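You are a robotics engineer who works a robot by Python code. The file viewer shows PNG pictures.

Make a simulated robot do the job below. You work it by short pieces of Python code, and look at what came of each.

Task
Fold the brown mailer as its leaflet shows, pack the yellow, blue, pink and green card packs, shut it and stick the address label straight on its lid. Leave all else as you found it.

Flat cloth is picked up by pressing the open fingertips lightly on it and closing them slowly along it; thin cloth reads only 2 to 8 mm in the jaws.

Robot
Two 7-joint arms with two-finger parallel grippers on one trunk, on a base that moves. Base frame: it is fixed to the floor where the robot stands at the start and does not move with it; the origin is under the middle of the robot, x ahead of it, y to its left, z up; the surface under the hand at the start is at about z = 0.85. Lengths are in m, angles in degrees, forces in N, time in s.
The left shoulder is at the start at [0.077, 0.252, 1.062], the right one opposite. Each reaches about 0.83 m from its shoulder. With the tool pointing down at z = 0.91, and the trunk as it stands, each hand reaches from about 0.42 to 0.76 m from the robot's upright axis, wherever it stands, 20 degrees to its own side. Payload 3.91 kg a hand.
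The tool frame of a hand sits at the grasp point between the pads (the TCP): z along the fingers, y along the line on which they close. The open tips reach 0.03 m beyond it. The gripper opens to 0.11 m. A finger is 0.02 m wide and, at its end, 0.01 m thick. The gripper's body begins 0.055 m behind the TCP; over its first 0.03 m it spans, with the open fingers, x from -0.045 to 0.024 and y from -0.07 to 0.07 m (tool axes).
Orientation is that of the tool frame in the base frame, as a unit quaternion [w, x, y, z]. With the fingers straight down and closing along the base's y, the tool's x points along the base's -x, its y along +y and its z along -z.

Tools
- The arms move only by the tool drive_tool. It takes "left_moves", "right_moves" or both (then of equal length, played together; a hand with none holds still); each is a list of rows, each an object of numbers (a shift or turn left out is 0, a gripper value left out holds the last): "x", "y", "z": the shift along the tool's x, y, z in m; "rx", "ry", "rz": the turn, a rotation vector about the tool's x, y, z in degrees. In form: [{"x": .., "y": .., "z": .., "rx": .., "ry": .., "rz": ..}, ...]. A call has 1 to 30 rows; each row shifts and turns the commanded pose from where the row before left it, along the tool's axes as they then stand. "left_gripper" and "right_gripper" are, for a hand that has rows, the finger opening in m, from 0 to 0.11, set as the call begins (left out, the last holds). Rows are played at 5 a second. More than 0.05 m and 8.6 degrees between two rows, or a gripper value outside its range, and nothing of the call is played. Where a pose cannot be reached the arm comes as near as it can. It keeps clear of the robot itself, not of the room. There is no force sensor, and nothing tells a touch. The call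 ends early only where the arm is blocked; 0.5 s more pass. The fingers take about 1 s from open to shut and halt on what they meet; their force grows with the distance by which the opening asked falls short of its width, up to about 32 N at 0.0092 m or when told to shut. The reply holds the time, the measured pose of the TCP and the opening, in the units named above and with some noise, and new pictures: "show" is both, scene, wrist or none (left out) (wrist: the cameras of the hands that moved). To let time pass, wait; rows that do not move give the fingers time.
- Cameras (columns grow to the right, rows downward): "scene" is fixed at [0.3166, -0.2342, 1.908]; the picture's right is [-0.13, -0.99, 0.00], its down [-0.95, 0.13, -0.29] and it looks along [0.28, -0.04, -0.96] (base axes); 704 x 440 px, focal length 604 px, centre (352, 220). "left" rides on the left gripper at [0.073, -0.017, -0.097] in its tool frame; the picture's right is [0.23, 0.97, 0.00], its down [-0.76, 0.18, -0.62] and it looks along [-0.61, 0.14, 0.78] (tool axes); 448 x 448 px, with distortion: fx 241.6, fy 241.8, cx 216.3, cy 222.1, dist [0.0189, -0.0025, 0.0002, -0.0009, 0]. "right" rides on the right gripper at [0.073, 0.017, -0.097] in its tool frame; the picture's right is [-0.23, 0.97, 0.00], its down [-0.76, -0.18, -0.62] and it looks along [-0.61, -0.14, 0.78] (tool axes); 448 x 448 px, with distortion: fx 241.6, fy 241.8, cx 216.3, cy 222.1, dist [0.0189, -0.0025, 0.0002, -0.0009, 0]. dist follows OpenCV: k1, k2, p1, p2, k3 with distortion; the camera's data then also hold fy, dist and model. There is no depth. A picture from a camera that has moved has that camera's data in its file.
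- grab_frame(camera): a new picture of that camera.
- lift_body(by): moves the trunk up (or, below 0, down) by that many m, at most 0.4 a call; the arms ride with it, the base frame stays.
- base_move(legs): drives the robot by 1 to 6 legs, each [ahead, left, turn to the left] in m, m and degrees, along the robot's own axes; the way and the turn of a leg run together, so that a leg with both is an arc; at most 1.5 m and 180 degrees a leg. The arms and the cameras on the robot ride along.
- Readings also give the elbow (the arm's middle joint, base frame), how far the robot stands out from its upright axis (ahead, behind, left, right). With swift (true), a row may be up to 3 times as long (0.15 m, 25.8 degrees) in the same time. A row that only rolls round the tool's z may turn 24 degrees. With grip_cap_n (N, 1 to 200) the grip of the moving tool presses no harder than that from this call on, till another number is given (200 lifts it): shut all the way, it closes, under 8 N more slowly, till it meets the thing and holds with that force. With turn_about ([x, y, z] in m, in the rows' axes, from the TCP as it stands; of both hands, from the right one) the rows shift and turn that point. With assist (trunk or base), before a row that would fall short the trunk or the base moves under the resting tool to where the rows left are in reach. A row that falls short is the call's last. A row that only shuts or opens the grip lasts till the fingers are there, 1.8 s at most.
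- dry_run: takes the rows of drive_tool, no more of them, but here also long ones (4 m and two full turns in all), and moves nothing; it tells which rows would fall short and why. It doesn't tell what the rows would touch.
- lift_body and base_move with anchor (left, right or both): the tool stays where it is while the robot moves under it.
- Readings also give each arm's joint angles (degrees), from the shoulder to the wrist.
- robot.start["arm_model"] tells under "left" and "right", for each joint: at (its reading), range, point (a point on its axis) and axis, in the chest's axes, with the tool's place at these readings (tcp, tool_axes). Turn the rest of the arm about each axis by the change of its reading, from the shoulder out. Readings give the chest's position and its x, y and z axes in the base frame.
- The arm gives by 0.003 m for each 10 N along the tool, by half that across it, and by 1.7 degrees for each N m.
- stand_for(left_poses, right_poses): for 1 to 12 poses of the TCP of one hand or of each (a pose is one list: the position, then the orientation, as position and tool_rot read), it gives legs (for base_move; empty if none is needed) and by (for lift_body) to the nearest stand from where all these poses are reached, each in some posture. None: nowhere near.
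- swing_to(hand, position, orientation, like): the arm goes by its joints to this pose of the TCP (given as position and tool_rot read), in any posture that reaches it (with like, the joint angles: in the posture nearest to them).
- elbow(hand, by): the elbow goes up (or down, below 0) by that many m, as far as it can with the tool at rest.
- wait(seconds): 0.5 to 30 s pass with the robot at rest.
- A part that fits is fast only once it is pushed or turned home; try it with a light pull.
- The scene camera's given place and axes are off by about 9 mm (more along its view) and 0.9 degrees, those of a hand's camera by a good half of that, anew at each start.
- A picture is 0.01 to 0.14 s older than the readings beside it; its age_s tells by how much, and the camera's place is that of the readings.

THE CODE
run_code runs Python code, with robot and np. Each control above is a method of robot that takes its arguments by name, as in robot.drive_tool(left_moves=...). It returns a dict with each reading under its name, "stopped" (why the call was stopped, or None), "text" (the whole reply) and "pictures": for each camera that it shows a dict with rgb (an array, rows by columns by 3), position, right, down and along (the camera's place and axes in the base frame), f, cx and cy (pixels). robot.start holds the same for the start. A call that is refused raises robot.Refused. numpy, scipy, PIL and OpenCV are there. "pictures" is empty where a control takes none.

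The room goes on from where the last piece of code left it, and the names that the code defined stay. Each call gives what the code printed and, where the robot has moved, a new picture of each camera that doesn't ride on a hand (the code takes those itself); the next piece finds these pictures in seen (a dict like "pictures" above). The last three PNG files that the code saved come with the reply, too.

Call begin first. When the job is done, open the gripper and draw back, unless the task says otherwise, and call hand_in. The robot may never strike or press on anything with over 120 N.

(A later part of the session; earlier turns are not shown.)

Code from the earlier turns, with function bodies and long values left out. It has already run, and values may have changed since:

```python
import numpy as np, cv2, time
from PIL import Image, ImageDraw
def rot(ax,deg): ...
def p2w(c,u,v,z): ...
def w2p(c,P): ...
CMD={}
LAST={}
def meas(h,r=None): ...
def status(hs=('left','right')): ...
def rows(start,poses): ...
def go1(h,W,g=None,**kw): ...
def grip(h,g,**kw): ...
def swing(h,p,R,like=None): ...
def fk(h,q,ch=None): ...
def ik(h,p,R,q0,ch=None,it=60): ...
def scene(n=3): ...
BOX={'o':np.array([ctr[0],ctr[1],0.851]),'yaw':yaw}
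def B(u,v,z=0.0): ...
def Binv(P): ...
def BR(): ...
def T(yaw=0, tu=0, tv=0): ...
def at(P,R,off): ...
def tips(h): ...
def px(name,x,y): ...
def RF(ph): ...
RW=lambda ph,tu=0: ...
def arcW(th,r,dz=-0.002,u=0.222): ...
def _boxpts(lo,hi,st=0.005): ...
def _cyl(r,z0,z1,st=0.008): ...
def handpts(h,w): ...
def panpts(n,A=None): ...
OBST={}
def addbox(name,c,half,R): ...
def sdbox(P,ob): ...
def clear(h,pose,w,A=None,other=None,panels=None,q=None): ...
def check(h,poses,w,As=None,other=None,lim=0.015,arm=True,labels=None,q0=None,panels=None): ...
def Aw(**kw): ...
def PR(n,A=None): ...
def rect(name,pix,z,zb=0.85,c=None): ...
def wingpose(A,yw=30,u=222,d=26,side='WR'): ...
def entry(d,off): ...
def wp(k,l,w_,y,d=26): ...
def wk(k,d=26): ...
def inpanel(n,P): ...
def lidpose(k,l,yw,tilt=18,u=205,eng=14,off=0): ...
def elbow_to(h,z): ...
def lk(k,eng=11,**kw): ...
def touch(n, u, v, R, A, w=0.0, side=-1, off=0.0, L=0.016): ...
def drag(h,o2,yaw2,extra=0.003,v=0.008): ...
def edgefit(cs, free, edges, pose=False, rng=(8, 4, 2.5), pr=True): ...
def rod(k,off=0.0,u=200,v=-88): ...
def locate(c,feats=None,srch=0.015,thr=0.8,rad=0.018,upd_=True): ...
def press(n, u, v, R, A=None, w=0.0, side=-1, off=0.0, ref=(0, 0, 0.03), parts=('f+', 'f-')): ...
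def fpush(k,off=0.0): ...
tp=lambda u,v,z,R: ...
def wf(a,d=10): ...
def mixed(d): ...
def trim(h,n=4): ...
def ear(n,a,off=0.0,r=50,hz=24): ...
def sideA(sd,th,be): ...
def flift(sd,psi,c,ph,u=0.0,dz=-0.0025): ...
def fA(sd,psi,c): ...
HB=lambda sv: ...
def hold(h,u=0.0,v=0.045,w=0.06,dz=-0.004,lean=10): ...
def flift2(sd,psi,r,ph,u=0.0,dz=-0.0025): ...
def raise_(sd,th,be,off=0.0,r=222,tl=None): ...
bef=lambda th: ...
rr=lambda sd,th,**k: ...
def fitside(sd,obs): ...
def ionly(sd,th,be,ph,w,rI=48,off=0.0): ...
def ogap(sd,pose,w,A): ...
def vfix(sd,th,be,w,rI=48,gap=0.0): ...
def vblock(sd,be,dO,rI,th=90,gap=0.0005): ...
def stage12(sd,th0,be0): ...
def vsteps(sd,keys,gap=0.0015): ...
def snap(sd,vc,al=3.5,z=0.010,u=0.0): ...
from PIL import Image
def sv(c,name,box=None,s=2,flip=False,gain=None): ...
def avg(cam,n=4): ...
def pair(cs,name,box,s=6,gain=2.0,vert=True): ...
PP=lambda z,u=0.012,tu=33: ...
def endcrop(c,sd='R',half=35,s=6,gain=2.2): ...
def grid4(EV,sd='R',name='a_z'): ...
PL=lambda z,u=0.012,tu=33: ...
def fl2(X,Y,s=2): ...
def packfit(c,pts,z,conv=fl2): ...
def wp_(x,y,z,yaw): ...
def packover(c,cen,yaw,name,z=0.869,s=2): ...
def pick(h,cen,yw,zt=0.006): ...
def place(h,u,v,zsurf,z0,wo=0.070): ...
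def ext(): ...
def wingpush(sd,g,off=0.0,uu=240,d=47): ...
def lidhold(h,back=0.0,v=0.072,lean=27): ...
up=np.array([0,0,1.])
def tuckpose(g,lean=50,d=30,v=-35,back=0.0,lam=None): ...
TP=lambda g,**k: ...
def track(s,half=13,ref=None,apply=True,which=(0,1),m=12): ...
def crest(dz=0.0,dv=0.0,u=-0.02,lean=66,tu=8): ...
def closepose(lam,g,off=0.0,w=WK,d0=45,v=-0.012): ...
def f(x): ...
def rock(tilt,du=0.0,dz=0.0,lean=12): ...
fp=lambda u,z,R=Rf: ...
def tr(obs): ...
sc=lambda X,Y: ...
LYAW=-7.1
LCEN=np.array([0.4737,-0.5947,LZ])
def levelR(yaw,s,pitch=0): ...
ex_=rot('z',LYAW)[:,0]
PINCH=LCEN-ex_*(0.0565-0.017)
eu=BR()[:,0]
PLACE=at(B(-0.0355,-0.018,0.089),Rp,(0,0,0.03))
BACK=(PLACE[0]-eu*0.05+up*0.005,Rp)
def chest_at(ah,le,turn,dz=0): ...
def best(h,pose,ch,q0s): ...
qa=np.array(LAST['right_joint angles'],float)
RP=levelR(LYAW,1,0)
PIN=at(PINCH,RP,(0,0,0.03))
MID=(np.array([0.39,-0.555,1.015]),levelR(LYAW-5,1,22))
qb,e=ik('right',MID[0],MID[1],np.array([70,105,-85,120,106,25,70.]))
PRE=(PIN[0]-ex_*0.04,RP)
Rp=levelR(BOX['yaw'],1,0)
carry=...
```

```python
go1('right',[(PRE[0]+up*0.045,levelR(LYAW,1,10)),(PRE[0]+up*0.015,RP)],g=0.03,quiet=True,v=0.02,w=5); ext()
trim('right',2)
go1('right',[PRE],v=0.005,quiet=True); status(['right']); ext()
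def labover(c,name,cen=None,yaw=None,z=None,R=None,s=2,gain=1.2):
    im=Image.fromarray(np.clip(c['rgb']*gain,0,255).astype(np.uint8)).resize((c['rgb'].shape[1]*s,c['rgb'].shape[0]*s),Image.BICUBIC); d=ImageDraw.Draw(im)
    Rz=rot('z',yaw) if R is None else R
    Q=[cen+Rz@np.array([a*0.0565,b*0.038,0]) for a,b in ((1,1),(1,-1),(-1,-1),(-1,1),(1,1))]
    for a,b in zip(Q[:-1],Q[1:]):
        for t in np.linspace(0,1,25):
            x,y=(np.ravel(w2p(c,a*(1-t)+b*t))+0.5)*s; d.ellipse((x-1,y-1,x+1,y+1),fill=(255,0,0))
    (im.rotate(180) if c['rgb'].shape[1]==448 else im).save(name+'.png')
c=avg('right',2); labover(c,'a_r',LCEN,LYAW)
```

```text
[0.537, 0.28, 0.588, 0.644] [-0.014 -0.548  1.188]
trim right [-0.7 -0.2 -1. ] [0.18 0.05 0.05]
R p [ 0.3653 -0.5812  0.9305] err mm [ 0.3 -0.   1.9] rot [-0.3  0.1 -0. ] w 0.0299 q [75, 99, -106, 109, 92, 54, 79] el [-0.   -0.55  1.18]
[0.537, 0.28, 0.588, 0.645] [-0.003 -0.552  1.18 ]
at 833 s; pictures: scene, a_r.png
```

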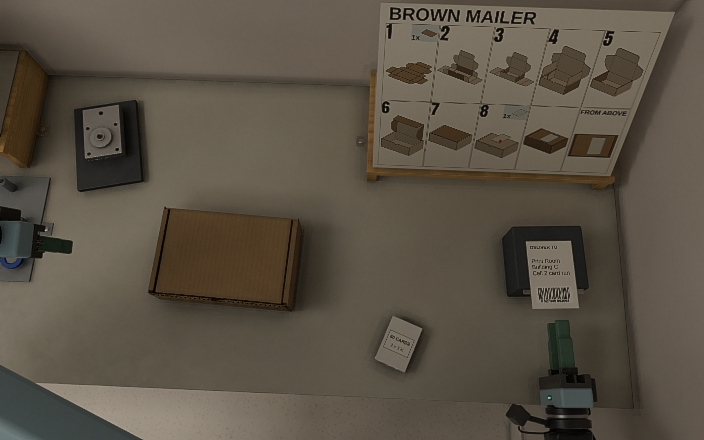

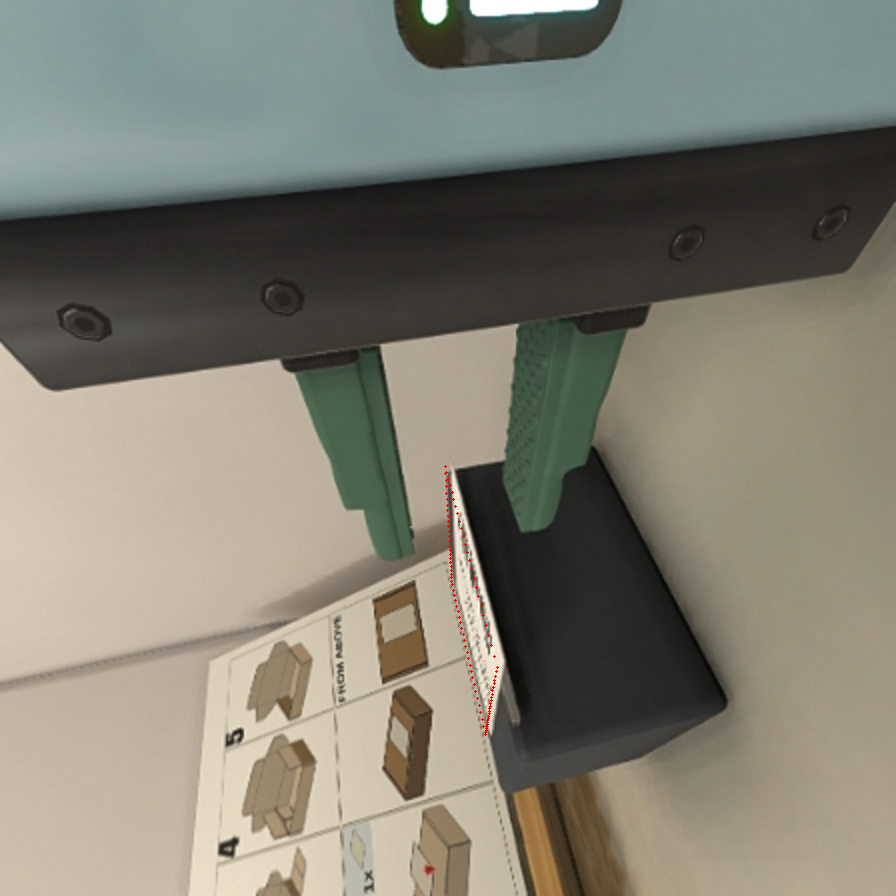

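```python
PIN=at(LCEN-ex_*(0.0565-0.015)-up*0.002,RP,(0,0,0.03))
go1('right',[(PIN[0]-ex_*0.035,RP)],v=0.005,quiet=True); status(['right'])
go1('right',[PIN],v=0.008,quiet=True); status(['right'])
c=avg('right',2); labover(c,'a_r',LCEN,LYAW,s=2)
sv(c,'a_z',box=(170,120,270,230),s=8,flip=True,gain=1.5)
```

```text
R p [ 0.3686 -0.5819  0.9265] err mm [ 0.6 -0.4 -0.1] rot [-0.3  0.1 -0. ] w 0.0299 q [75, 98, -106, 108, 92, 54, 79] el [ 0.   -0.55  1.18]
R p [ 0.4036 -0.5861  0.9275] err mm [ 0.9 -0.2  0.9] rot [-0.3  0.1 -0. ] w 0.0299 q [76, 95, -103, 105, 95, 50, 78] el [ 0.02 -0.56  1.16]
at 835 s; pictures: scene, a_r.png, a_z.png
```

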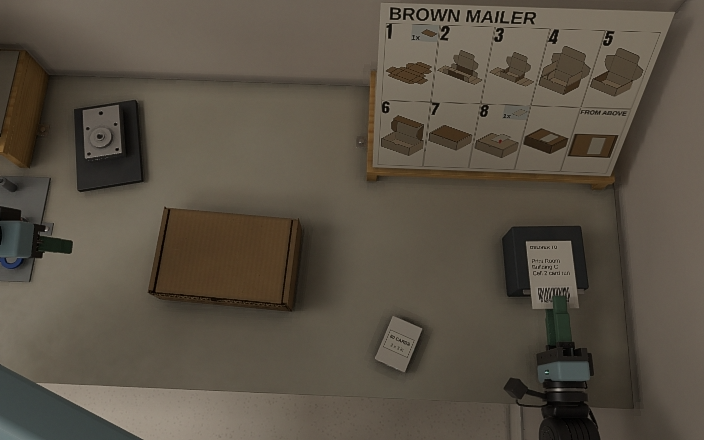

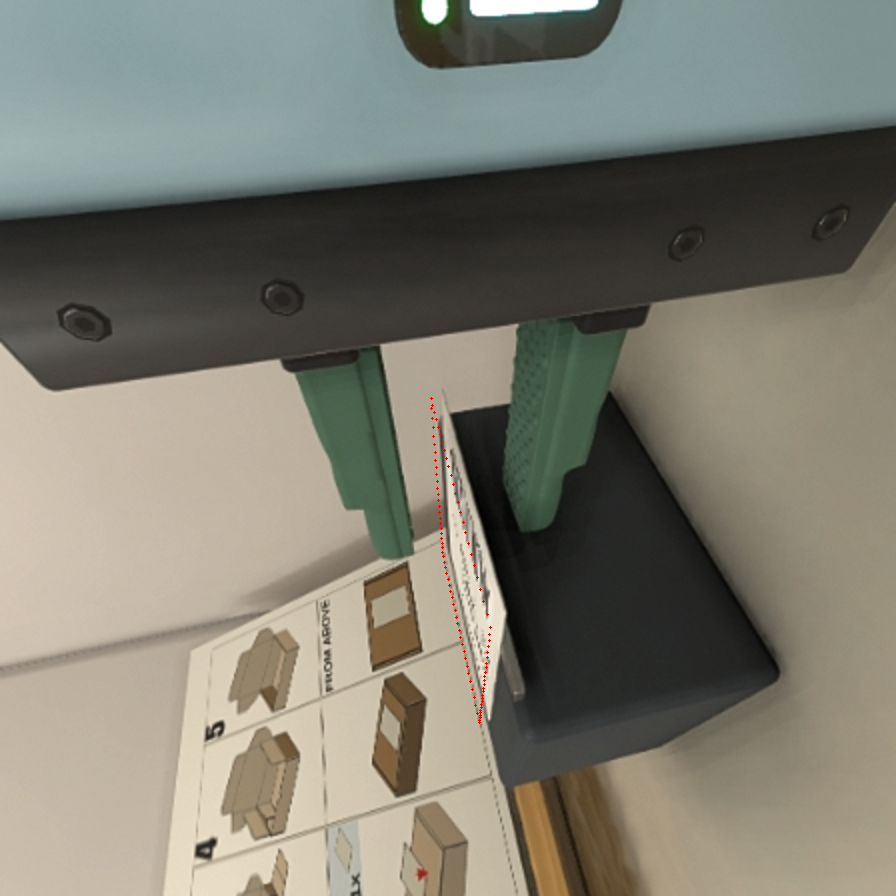

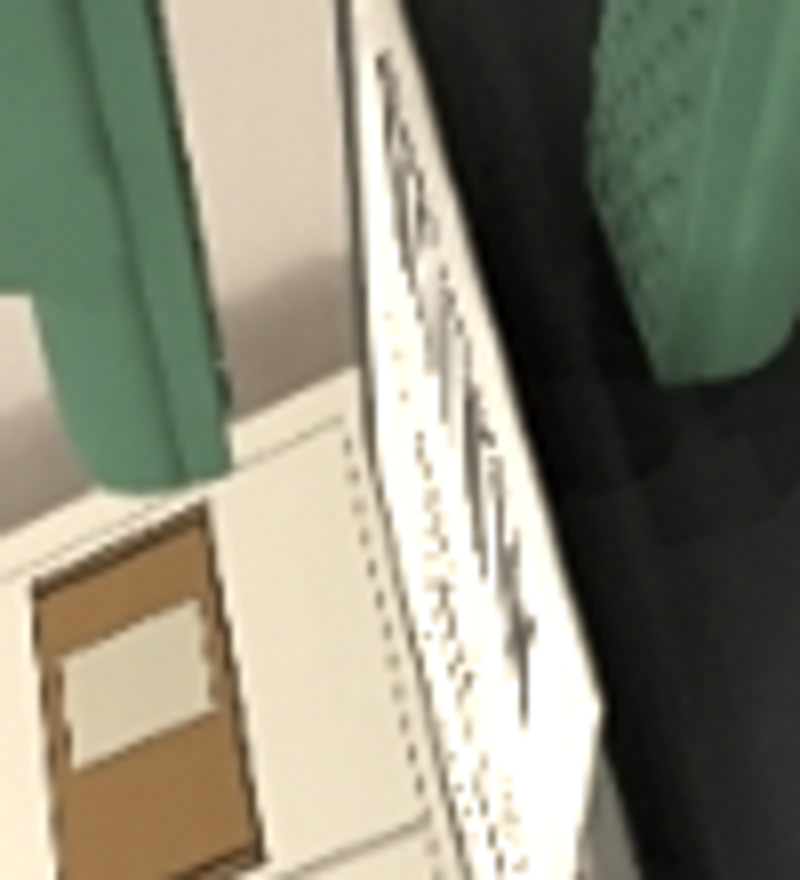

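```python
PIN=(PIN[0]-up*0.001,RP)
go1('right',[PIN],v=0.005,quiet=True)
grip('right',0.0,grip_cap_n=200); 
c0_=avg('right',2); sp0=scene(); PGRIP=meas('right')
go1('right',[(PIN[0]+up*0.004-ex_*0.002,RP),(PIN[0]+up*0.012-ex_*0.006,RP)],v=0.003,quiet=True); status(['right'])
c1_=avg('right',2); sp1=scene()
pair([c0_,c1_],'a_r',(60,40,280,280),s=3,gain=1.4,vert=False)
sv(sp1,'a_s',box=(480,200,640,360),s=5,gain=1.5)
```

```text
R p [ 0.4033 -0.5861  0.9265] err mm [ 0.6 -0.2  0.9] rot [-0.3  0.1 -0. ] w 0.0 q [76, 95, -103, 105, 95, 51, 78] el [ 0.02 -0.56  1.16]
R p [ 0.3985 -0.5851  0.9386] err mm [1.7 0.  1. ] rot [-0.3  0.1 -0. ] w 0.0 q [76, 97, -102, 107, 95, 50, 78] el [ 0.01 -0.56  1.17]
at 837 s; pictures: scene, a_r.png, a_s.png
```

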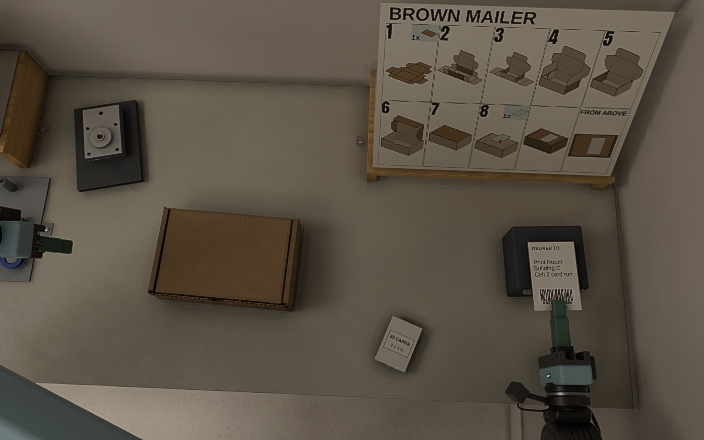

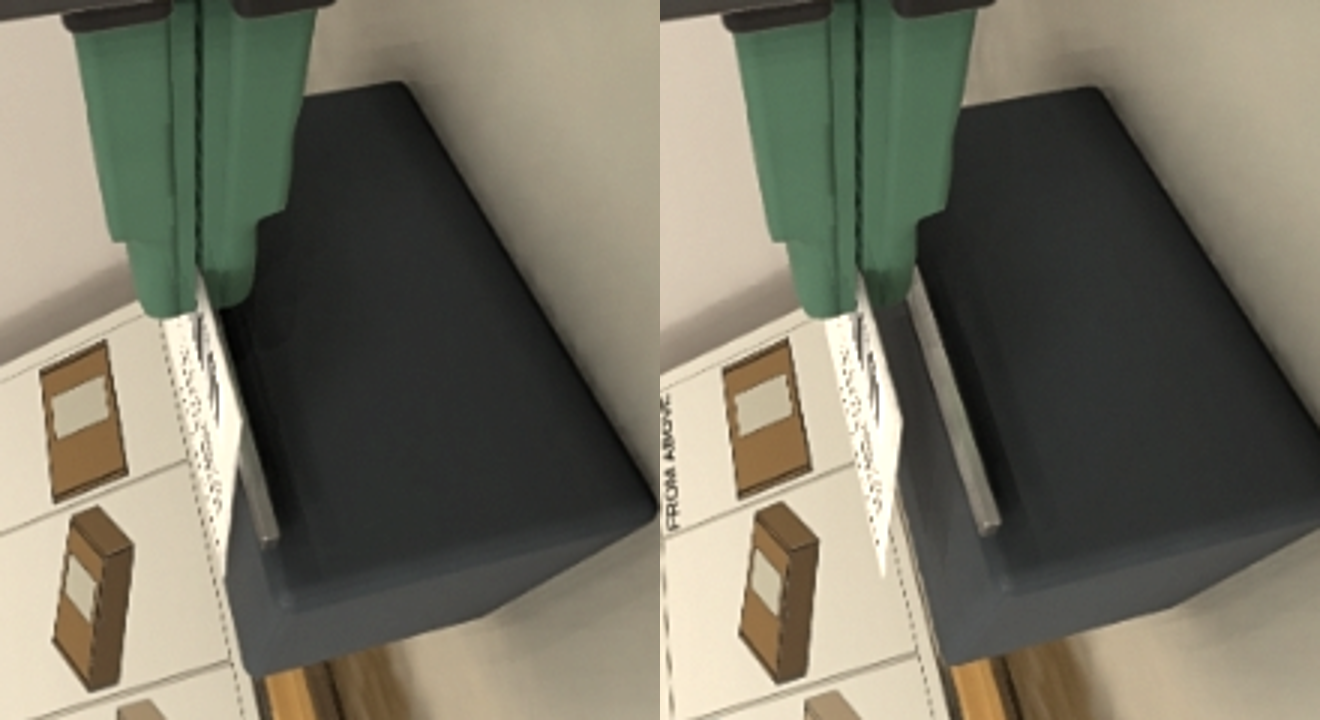

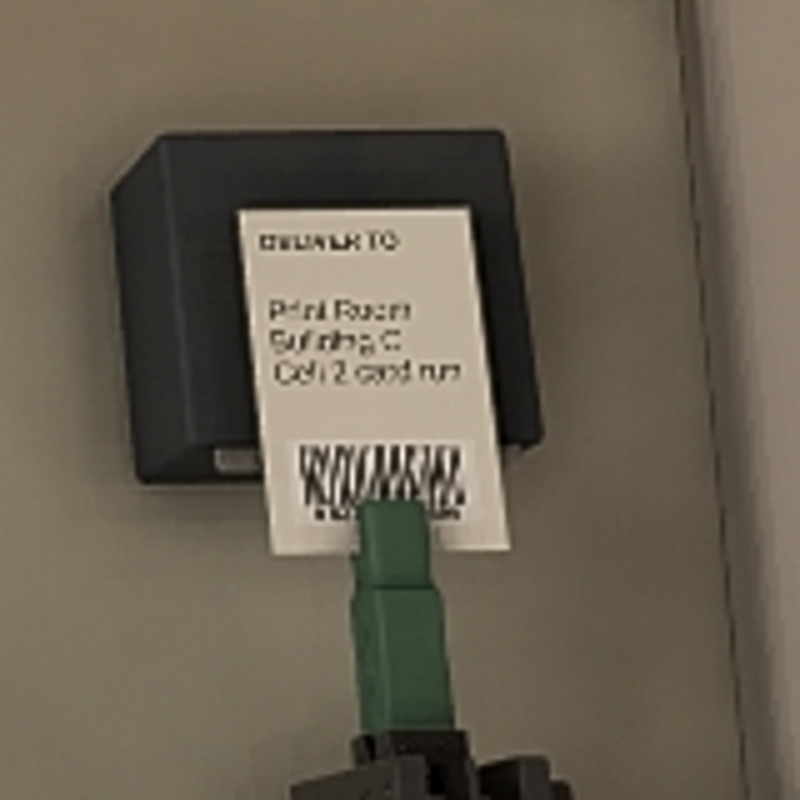

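```python
OBST.pop('packs',None)
def qnow(h): return np.array(LAST[h+'_joint angles'],float)
for P_ in [(PIN[0]+up*0.045-ex_*0.0,RP),(np.array([0.47,-0.45,0.98]),RP),(np.array([0.505,-0.32,0.98]),Rp)]:
    go1('right',[P_],v=0.02,quiet=True); status(['right']); ext()
check('right',[CMD['right'],(np.array([0.51,-0.22,0.98]),Rp),(PLACE[0]+up*0.04,Rp),PLACE,BACK],0.0,q0=qnow('right'),lim=0.06)
```

```text
R p [ 0.4024 -0.5836  0.9723] err mm [-0.3  2.3  1.7] rot [-0.4  0.3 -0.2] w 0.0 q [77, 101, -98, 111, 96, 44, 77] el [-0.01 -0.55  1.19]
[0.537, 0.28, 0.588, 0.644] [-0.007 -0.549  1.188]
R p [ 0.4707 -0.4471  0.9801] err mm [0.7 2.9 0.1] rot [-0.3  0.1 -0. ] w 0.0 q [77, 87, -93, 126, 126, 51, 39] el [ 0.06 -0.56  1.14]
[0.537, 0.28, 0.588, 0.651] [ 0.056 -0.56   1.143]
R p [ 0.507  -0.3195  0.9791] err mm [ 2.   0.5 -0.9] rot [-0.3  0.  -0. ] w 0.0 q [82, 64, -97, 132, 142, 77, 15] el [ 0.17 -0.53  1.08]
[0.537, 0.28, 0.588, 0.602] [ 0.174 -0.53   1.08 ]
0 q [ 82  64 -97 132 142  78  16] m11 body/white:53 wrist/white:56
1 q [ 81  45 -96 131 143  93   6] m12 body/SR:37 body/TR:38
2 q [ 78  15 -96 119 142 109  -4] m6 arm/white:54
3 q [ 75  15 -96 117 145 106  -2] m8 f-/F:3 f-/lid:4 f-/tuck:4 f+/lid:16 f+/F:19 f+/tuck:20 body/table:40 arm/table:42 arm/white:43
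4 q [  73   13 -100  123  141  114   -5] m0 f-/F:13 f+/F:21 f-/tuck:23 f-/lid:23 f+/tuck:29 f+/lid:29 arm/white:31 arm/table:39 body/table:45
at 842 s; pictures: scene
```

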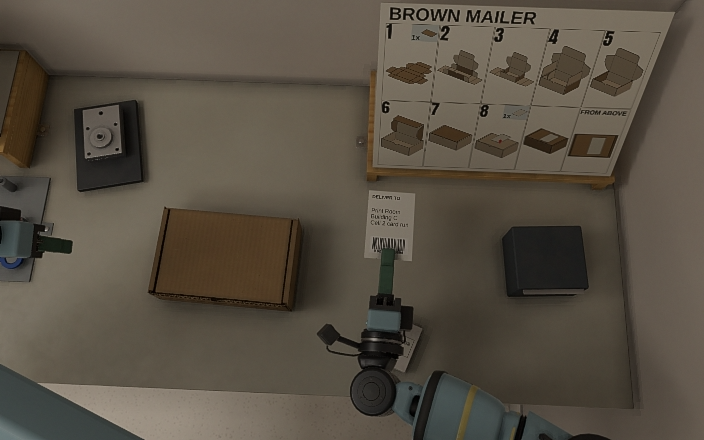

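```python
go1('right',[(np.array([0.52,-0.22,0.985]),Rp)],v=0.02,quiet=True); status(['right'])
elbow_to('right',0.95)
go1('right',[(np.array([0.515,-0.14,0.985]),Rp)],v=0.02,quiet=True); status(['right'])
elbow_to('right',0.90)
check('right',[CMD['right'],(PLACE[0]+up*0.04,Rp),PLACE,BACK],0.0,q0=qnow('right'),lim=0.06)
```

```text
R p [ 0.5202 -0.2191  0.9843] err mm [ 0.2  0.9 -0.7] rot [-0.3  0.  -0. ] w 0.0 q [82, 45, -96, 130, 145, 92, 6] el [ 0.25 -0.47  1.04]
R p [ 0.5203 -0.2192  0.9858] err mm [0.3 0.8 0.8] rot [-0.4 -0.1  0.1] w 0.0 q [56, 42, -67, 130, 138, 79, -10] el [ 0.19 -0.45  0.95]
R p [ 0.5162 -0.141   0.9848] err mm [ 1.2 -1.  -0.2] rot [-0.2  0.   0.1] w 0.0 q [55, 28, -71, 127, 133, 86, -18] el [ 0.22 -0.38  0.91]
R p [ 0.5159 -0.1408  0.985 ] err mm [ 0.9 -0.8  0. ] rot [-0.3 -0.   0.1] w 0.0 q [53, 27, -68, 127, 132, 84, -19] el [ 0.22 -0.37  0.91]
0 q [ 53  26 -68 127 132  84 -19] m17 arm/table:-12 body/F:16 body/FR:16 body/SR:18 body/TR:22 body/IR:22 body/lid:27 body/tuck:27 body/WR:33
1 q [ 53  12 -74 119 125  89 -22] m24 arm/table:-33
2 q [ 51  13 -73 117 129  89 -20] m26 arm/table:-38 f-/F:3 f-/lid:4 f-/tuck:4 f+/lid:16 f+/F:19 f+/tuck:20 body/table:40 wrist/table:52
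3 q [ 47  12 -78 123 123  94 -23] m20 arm/table:-51 f-/F:13 f+/F:21 f-/tuck:23 f-/lid:23 f+/tuck:29 f+/lid:29 body/table:45 wrist/table:57
at 847 s; pictures: scene
```

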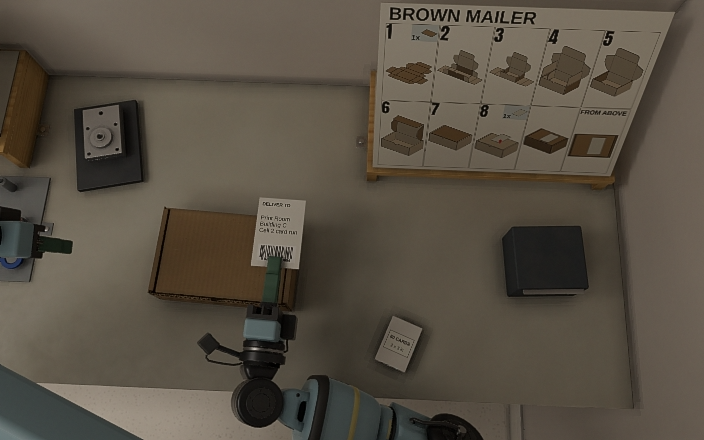

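```python
s11=scene()
E1=np.ravel(p2w(s11,100,385.5,0.85)); E2=np.ravel(p2w(s11,500,403,0.85)); print(E1,E2)
d_=(E2-E1)/np.linalg.norm(E2-E1); n_=np.array([-d_[1],d_[0],0]); n_*=np.sign(n_[0])
OBST['tablebox']=((E1+E2)/2+n_*0.3-up*0.03,np.array([0.3,0.9,0.03]),np.column_stack([n_,np.cross(up,n_),up]))
def labpose(u,v,z,pitch,dyaw=0): return at(B(u,v,z),levelR(BOX['yaw']+dyaw,1,pitch),(0,0,0.03))
HV=labpose(-0.0375,-0.018,0.110,6)
check('right',[HV,labpose(-0.0375,-0.018,0.093,10),labpose(-0.07,-0.018,0.10,10)],0.0,q0=qnow('right'),lim=0.06)
LV=tp(0.03,0.0,0.155,T(0,10,-10)); LP=tp(0.052,-0.018,0.077,T(0,12,0))
check('left',[LV,LP],0.11,other=(HV,0.0),lim=0.06,q0=qnow('left'))
go1('right',[labpose(-0.0375,-0.018,0.135,3),HV],v=0.015,quiet=True); status(['right'])
go1('left',[tp(0.02,0.12,0.17,T(0,10,-15)),LV],g=0.11,quiet=True); status(['left'])
l1=avg('left',3); sv(l1,'a_l',flip=True)
s12=scene(); sv(s12,'a_s',box=(110,170,340,340),s=4.5,gain=1.5)
```

```text
[0.3933 0.1851 0.85  ] [ 0.2791 -0.4866  0.85  ]
0 q [ 52  12 -73 120 130  91 -23] m24 arm/table:-37 f-/F:23 f-/lid:25 f-/tuck:25 arm/tablebox:28 f+/lid:37
1 q [ 51  12 -72 119 133  91 -24] m23 arm/table:-39 f-/F:9 f-/lid:10 f-/tuck:10 f+/lid:20 f+/F:25 f+/tuck:25 arm/tablebox:29 body/tablebox:51
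2 q [ 49  11 -74 123 130  95 -26] m19 arm/table:-47 f-/F:17 f-/tuck:19 f-/lid:19 f+/F:26 f+/tuck:28 f+/lid:28 arm/tablebox:39 body/tablebox:58
0 q [112  15 -80  86  83 -87  67] m28 
1 q [109   6 -88  75  74 -85  66] m28 f+/lid:1 f-/lid:1 f+/K:17 f-/K:17 f-/WR:21 f-/IR:26 f-/TR:26 f-/KR:27 f-/SR:32
R p [ 0.5037 -0.0561  0.9623] err mm [-0.6  0.5 -0.8] rot [-0.5  0.1 -0.1] w 0.0 q [51, 12, -72, 119, 130, 90, -24] el [ 0.23 -0.29  0.88]
L p [ 0.5992 -0.0548  1.0332] err mm [-0.  -0.9 -0.9] rot [-0.  -0.  -0.1] w 0.11 q [112, 15, -80, 86, 83, -86, 67] el [0.49 0.28 1.17]
at 852 s; pictures: scene, a_l.png, a_s.png
```

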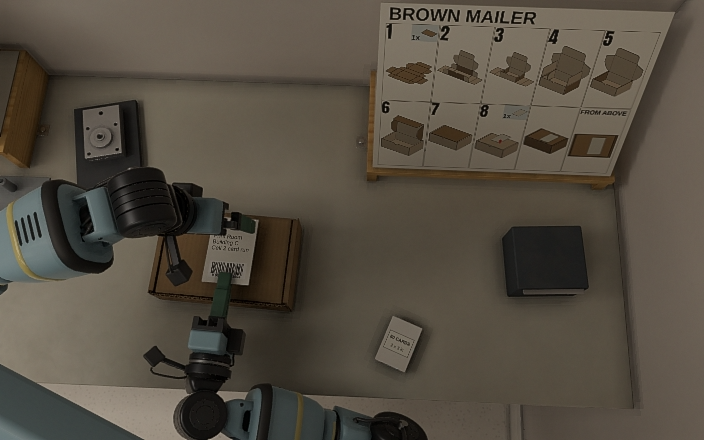

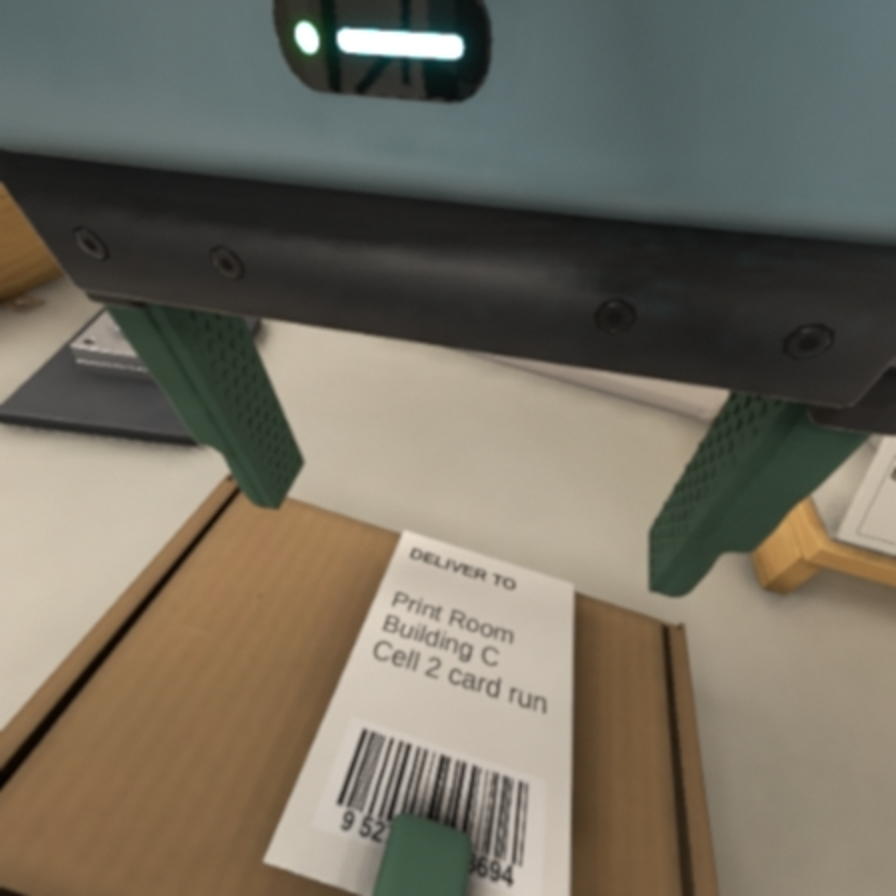

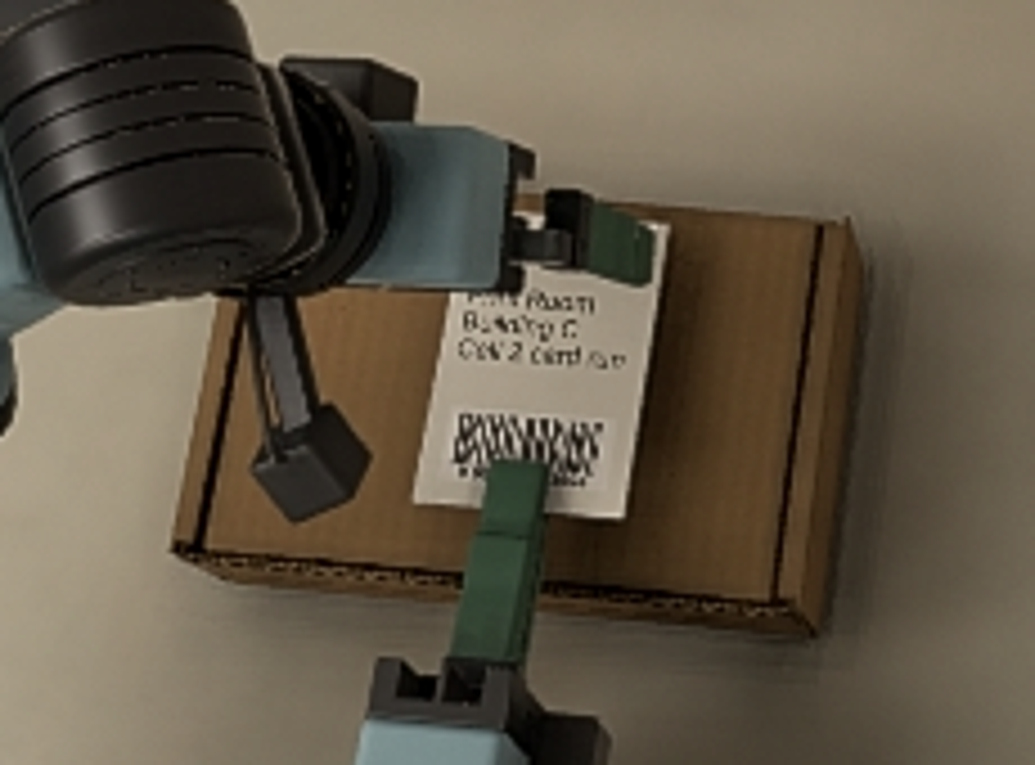

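```python
go1('left',[tp(-0.005,0.0,0.185,T(0,0,-6))],quiet=True); status(['left'])
l2=avg('left',4); sv(l2,'a_l',flip=True)
pr_,Rr_=meas('right'); print(np.round(Binv(pr_+Rr_[:,2]*0.03)*1000,1))
```

```text
L p [ 0.5693 -0.0489  1.0648] err mm [-0.4  0.5 -0. ] rot [ 0.2  0.1 -0.3] w 0.11 q [115, 12, -79, 82, 92, -96, 66] el [0.48 0.26 1.19]
[-37.9 -17.9 108.9]
at 852 s; pictures: scene, a_l.png
```

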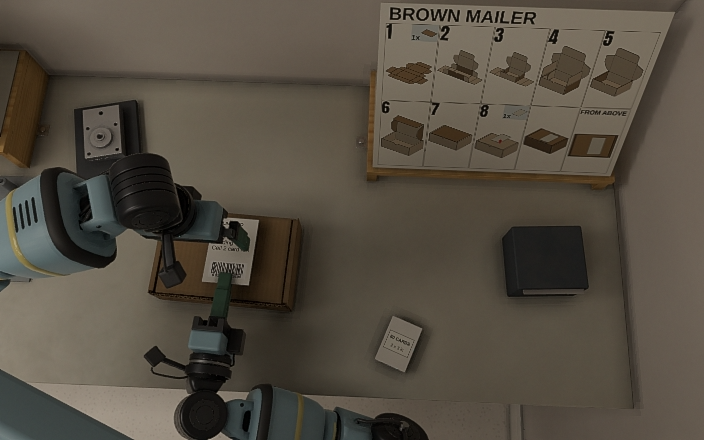

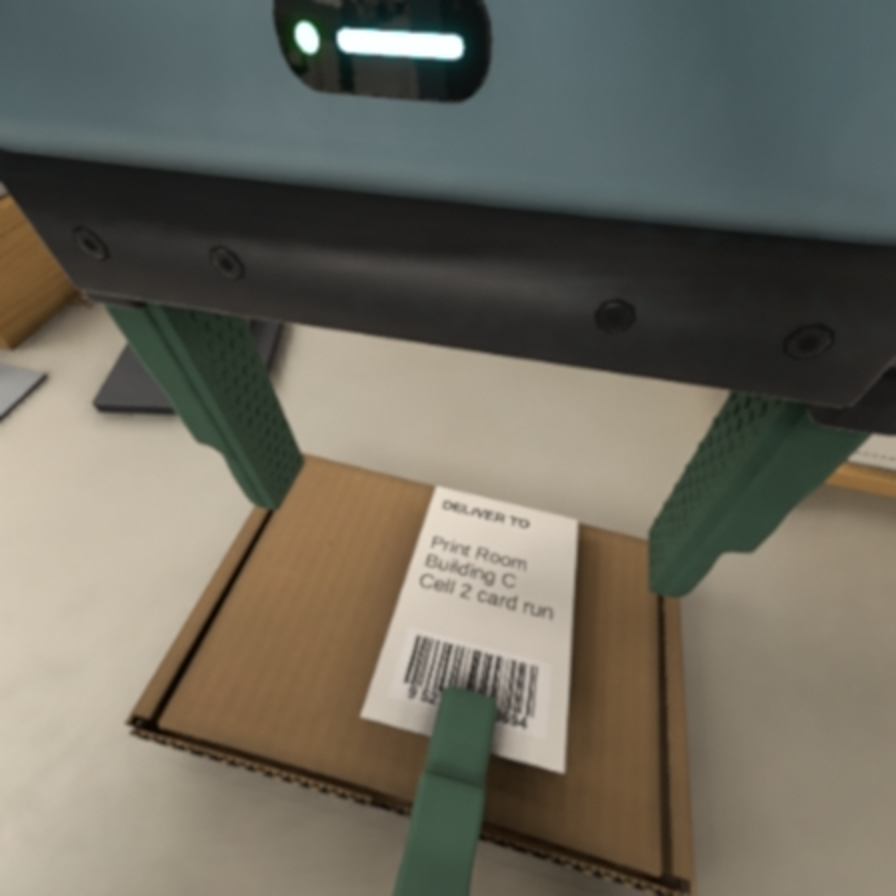

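```python
def rectify(c,O,ea,eb,ra,rb,res=0.00025):
    a=np.arange(ra[1],ra[0],-res); b=np.arange(rb[1],rb[0],-res)
    A_,B_=np.meshgrid(a,b,indexing='ij'); P=O+A_.reshape(-1,1)*ea+B_.reshape(-1,1)*eb
    q=np.array(w2p(c,P)).reshape(len(a),len(b),2).astype(np.float32)
    return cv2.remap(c['rgb'],q[...,0],q[...,1],cv2.INTER_CUBIC),a,b
def line_edge(G,a,b,axis,pos,rng,win=0.006,kind='rise'):
    # axis 0: an edge running along a at b=pos; returns offset at 0 and slope (deg)
    if axis==1: G=G.T; a,b=b,a
    out=[]; js=np.where(np.abs(b-pos)<win)[0]
    for i in np.where((a>rng[0])&(a<rng[1]))[0][::4]:
        v=G[max(i-2,0):i+3][:,js].mean(0); 
        g={'rise':np.gradient(v),'fall':-np.gradient(v),'dark':-v}[kind]; g=cv2.GaussianBlur(g[None],(0,0),2)[0]
        out.append((a[i],b[js[g.argmax()]]))
    out=np.array(out); k=np.polyfit(out[:,0],out[:,1],1); r=out[:,1]-np.polyval(k,out[:,0]); m=np.abs(r)<max(2*r.std(),3e-4); k=np.polyfit(out[m,0],out[m,1],1)
    return k[1]*1000,np.degrees(np.arctan(k[0]))
def lidfit(c,z=0.0755,front=((0.03,0.095),(-0.095,-0.045))):
    im,a,b=rectify(c,B(0,0,z),BR()[:,0],BR()[:,1],(-0.095,0.095),(-0.13,0.13)); G=im[...,2].astype(np.float32); Gr=im[...,0].astype(np.float32)
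    L=line_edge(Gr,a,b,0,0.107,(-0.06,0.035),kind='dark'); R_=line_edge(Gr,a,b,0,-0.107,(-0.06,0.03),kind='dark')
    K1=line_edge(G,a,b,1,0.078,(0.03,0.09),win=0.01,kind='fall'); K2=line_edge(G,a,b,1,0.078,(-0.10,-0.07),win=0.01,kind='fall')
    F1=line_edge(Gr,a,b,1,-0.068,front[0],win=0.007,kind='fall'); F2=line_edge(Gr,a,b,1,-0.068,front[1],win=0.007,kind='fall')
    print('gaps',np.round(L,2),np.round(R_,2),'back',np.round(K1,2),np.round(K2,2),'front',np.round(F1,2),np.round(F2,2))
    return im
im1=lidfit(l2)
def labfit(c,O,ea,eb):
    im,a,b=rectify(c,O,ea,eb,(-0.095,0.095),(-0.13,0.13)); G=im[...,2].astype(np.float32)
    L=line_edge(G,a,b,0,0.020,(-0.045,0.05),kind='rise'); R_=line_edge(G,a,b,0,-0.056,(-0.045,0.05),kind='fall')
    N1=line_edge(G,a,b,1,-0.054,(0.0,0.017),win=0.007,kind='fall'); N2=line_edge(G,a,b,1,-0.054,(-0.053,-0.036),win=0.007,kind='fall')
    print('label sides',np.round(L,2),np.round(R_,2),'near',np.round(N1,2),np.round(N2,2))
    return im
tipw=pr_+Rr_[:,2]*0.03; nrm=Rr_[:,1]; ea=eu-nrm*np.dot(eu,nrm); ea/=np.linalg.norm(ea); eb=np.cross(nrm,ea)
tb=Binv(tipw); O=tipw-ea*tb[0]-eb*tb[1]
im2=labfit(l2,O,ea,eb)
Image.fromarray(np.concatenate([im1,im2],0)).save('a_z.png')
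```

```text
gaps [106.45   0.24] [-108.87   -0.67] back [77.85  0.05] [77.16 -0.32] front [-69.74  -0.07] [-71.15  -0.09]
label sides [20.78  0.44] [-56.91   0.17] near [-51.65   0.  ] [-52.13  -1.05]
at 852 s; pictures: a_z.png
```

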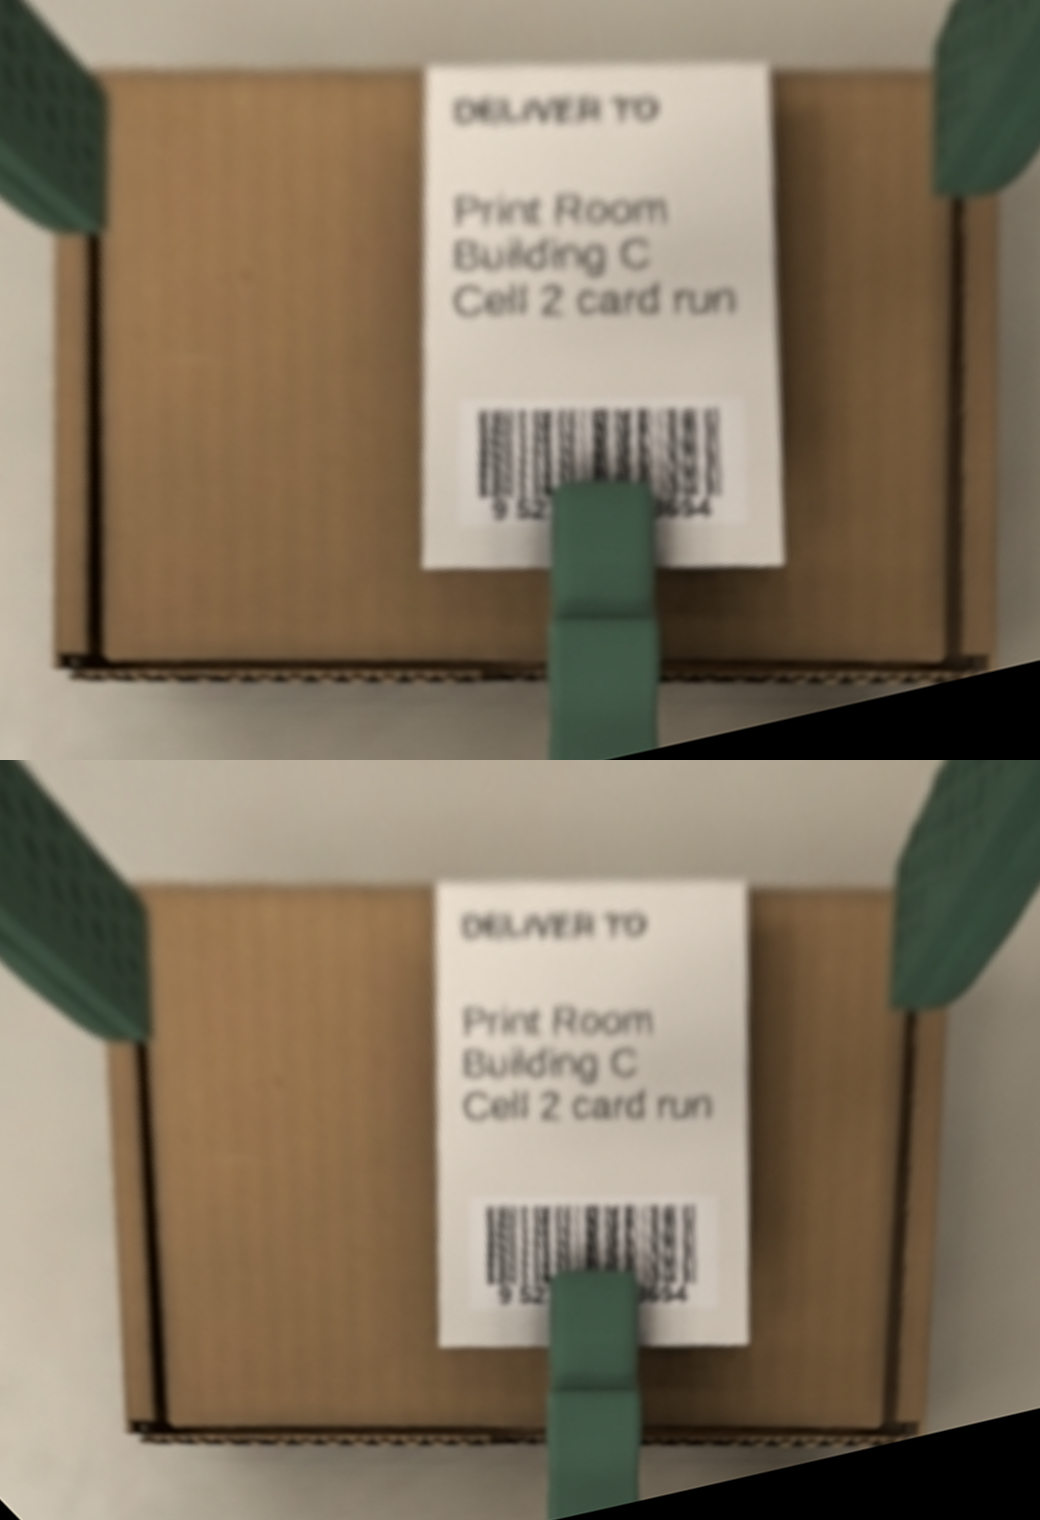

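```python
LU,LVv,LY=-0.0395,-0.0187,-0.6
go1('right',[labpose(LU,LVv,0.104,10,LY)],v=0.004,w=2,quiet=True)
trim('right',2)
go1('right',[labpose(LU,LVv,0.098,10,LY)],v=0.003,quiet=True); status(['right'])
l3=avg('left',3); pr_,Rr_=meas('right'); tipw=pr_+Rr_[:,2]*0.03; print(np.round(Binv(tipw)*1000,1))
def labnow(c):
    pr_,Rr_=meas('right'); tipw=pr_+Rr_[:,2]*0.03; nrm=Rr_[:,1]; ea=eu-nrm*np.dot(eu,nrm); ea/=np.linalg.norm(ea); eb=np.cross(nrm,ea)
    tb=Binv(tipw); return labfit(c,tipw-ea*tb[0]-eb*tb[1],ea,eb)
im1=lidfit(l3); im2=labnow(l3); Image.fromarray(np.concatenate([im1,im2],0)).save('a_z.png')
r1=avg('right',2); sv(r1,'a_r',flip=True,gain=1.3)
```

```text
trim right [ 1.1  0.1 -0.4] [-0.31 -0.2  -0.08]
R p [ 0.5032 -0.055   0.9527] err mm [ 0.7  1.6 -0.5] rot [ 0.2  0.3 -0. ] w 0.0 q [50, 11, -71, 119, 133, 92, -25] el [ 0.23 -0.29  0.88]
[-39.2 -17.   97.3]
gaps [106.4    0.22] [-108.72   -0.66] back [77.98 -0.15] [77.46 -0.15] front [-69.77   0.03] [-68.75   0.8 ]
label sides [21.08 -0.05] [-56.57  -0.3 ] near [-54.01   0.32] [-54.2   -0.25]
at 855 s; pictures: scene, a_z.png, a_r.png
```

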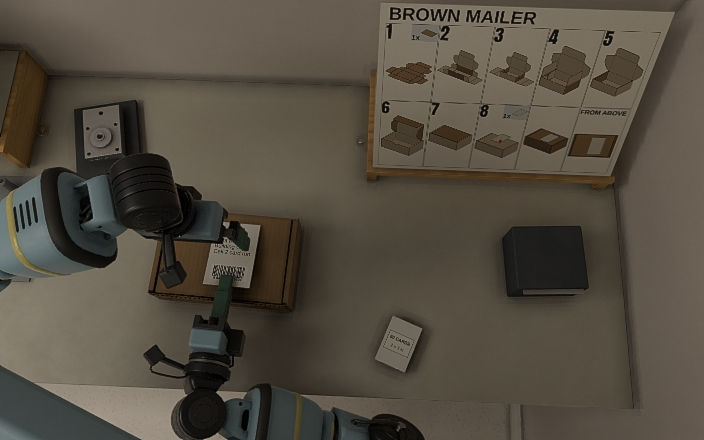

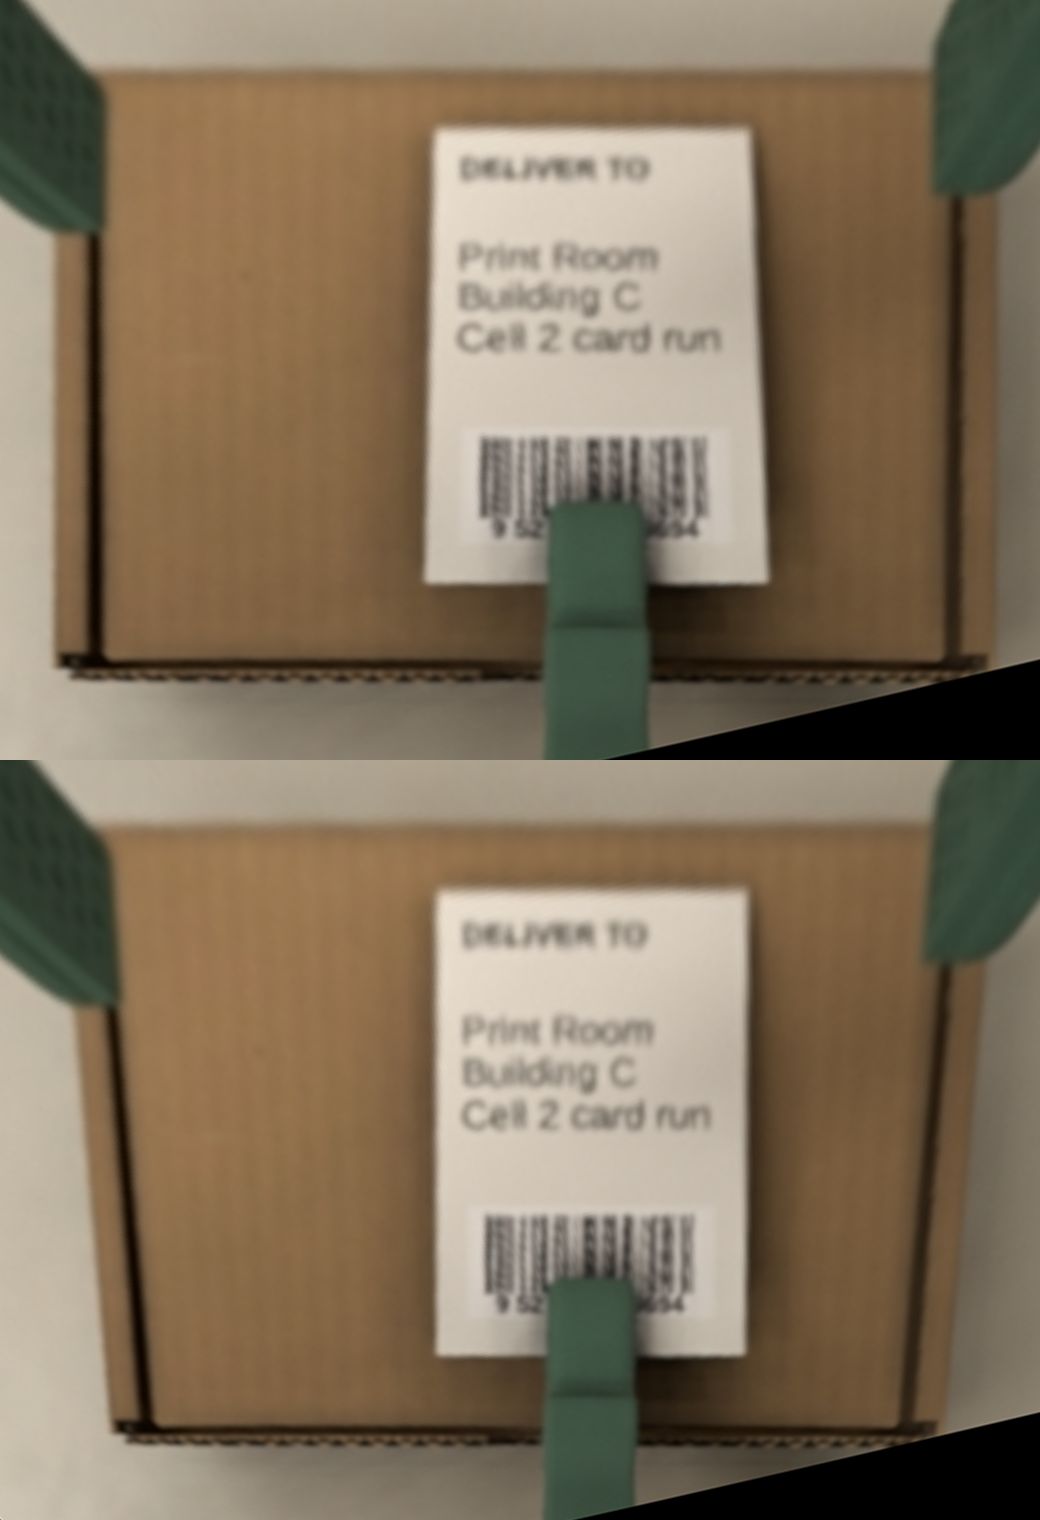

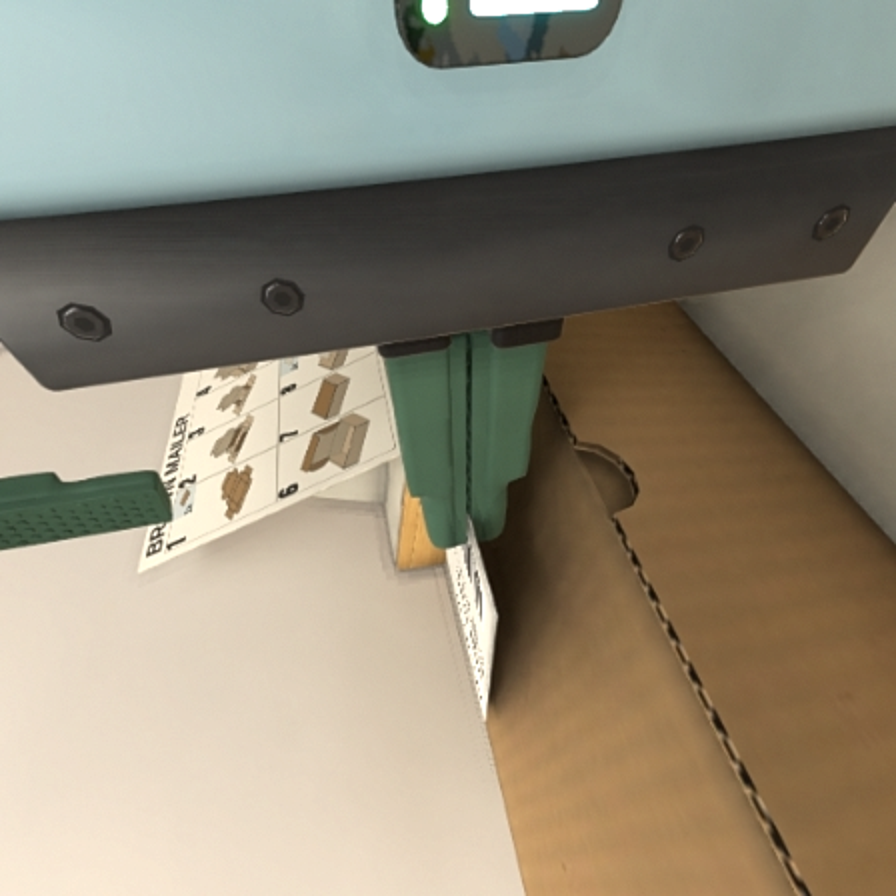

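```python
LVv=-0.0198
go1('right',[labpose(LU,LVv,0.0935,10,LY)],v=0.002,quiet=True); status(['right']); tips('right')
RL_=T(0,10,0)
lp=lambda u,z,v=-0.0188,R=RL_: at(B(u,v,z),R,(0.009,0,0.03))
go1('left',[lp(0.05,0.15),lp(0.05,0.095)],g=0.036,quiet=True); trim('left',2)
go1('left',[lp(0.049,0.084)],v=0.004,quiet=True); status(['left']); tips('left')
l4=avg('left',2); sv(l4,'a_l',flip=True)
r1=avg('right',2); sv(r1,'a_r',box=(120,40,280,220),s=5,flip=True,gain=1.3)
```

```text
R p [ 0.5016 -0.0573  0.9488] err mm [-0.7  0.3  0.1] rot [0.2 0.3 0.2] w 0.0 q [50, 12, -71, 119, 133, 91, -24] el [ 0.22 -0.29  0.88]
right tips (box mm) [array([-40.3, -19.5,  93.4]), array([-40.3, -19.5,  93.4])]
trim left [-1.1  1.2 -2.4] [ 0.18  0.4  -0.29]
L p [ 0.6224 -0.0848  0.9649] err mm [ 1.1 -1.5 -0.2] rot [ 0.  -0.1  0.4] w 0.0357 q [110, 4, -88, 70, 77, -86, 63] el [0.48 0.21 1.15]
left tips (box mm) [array([59.2, -2.1, 85.4]), array([ 59.5, -37.8,  85.4])]
at 860 s; pictures: scene, a_l.png, a_r.png
```

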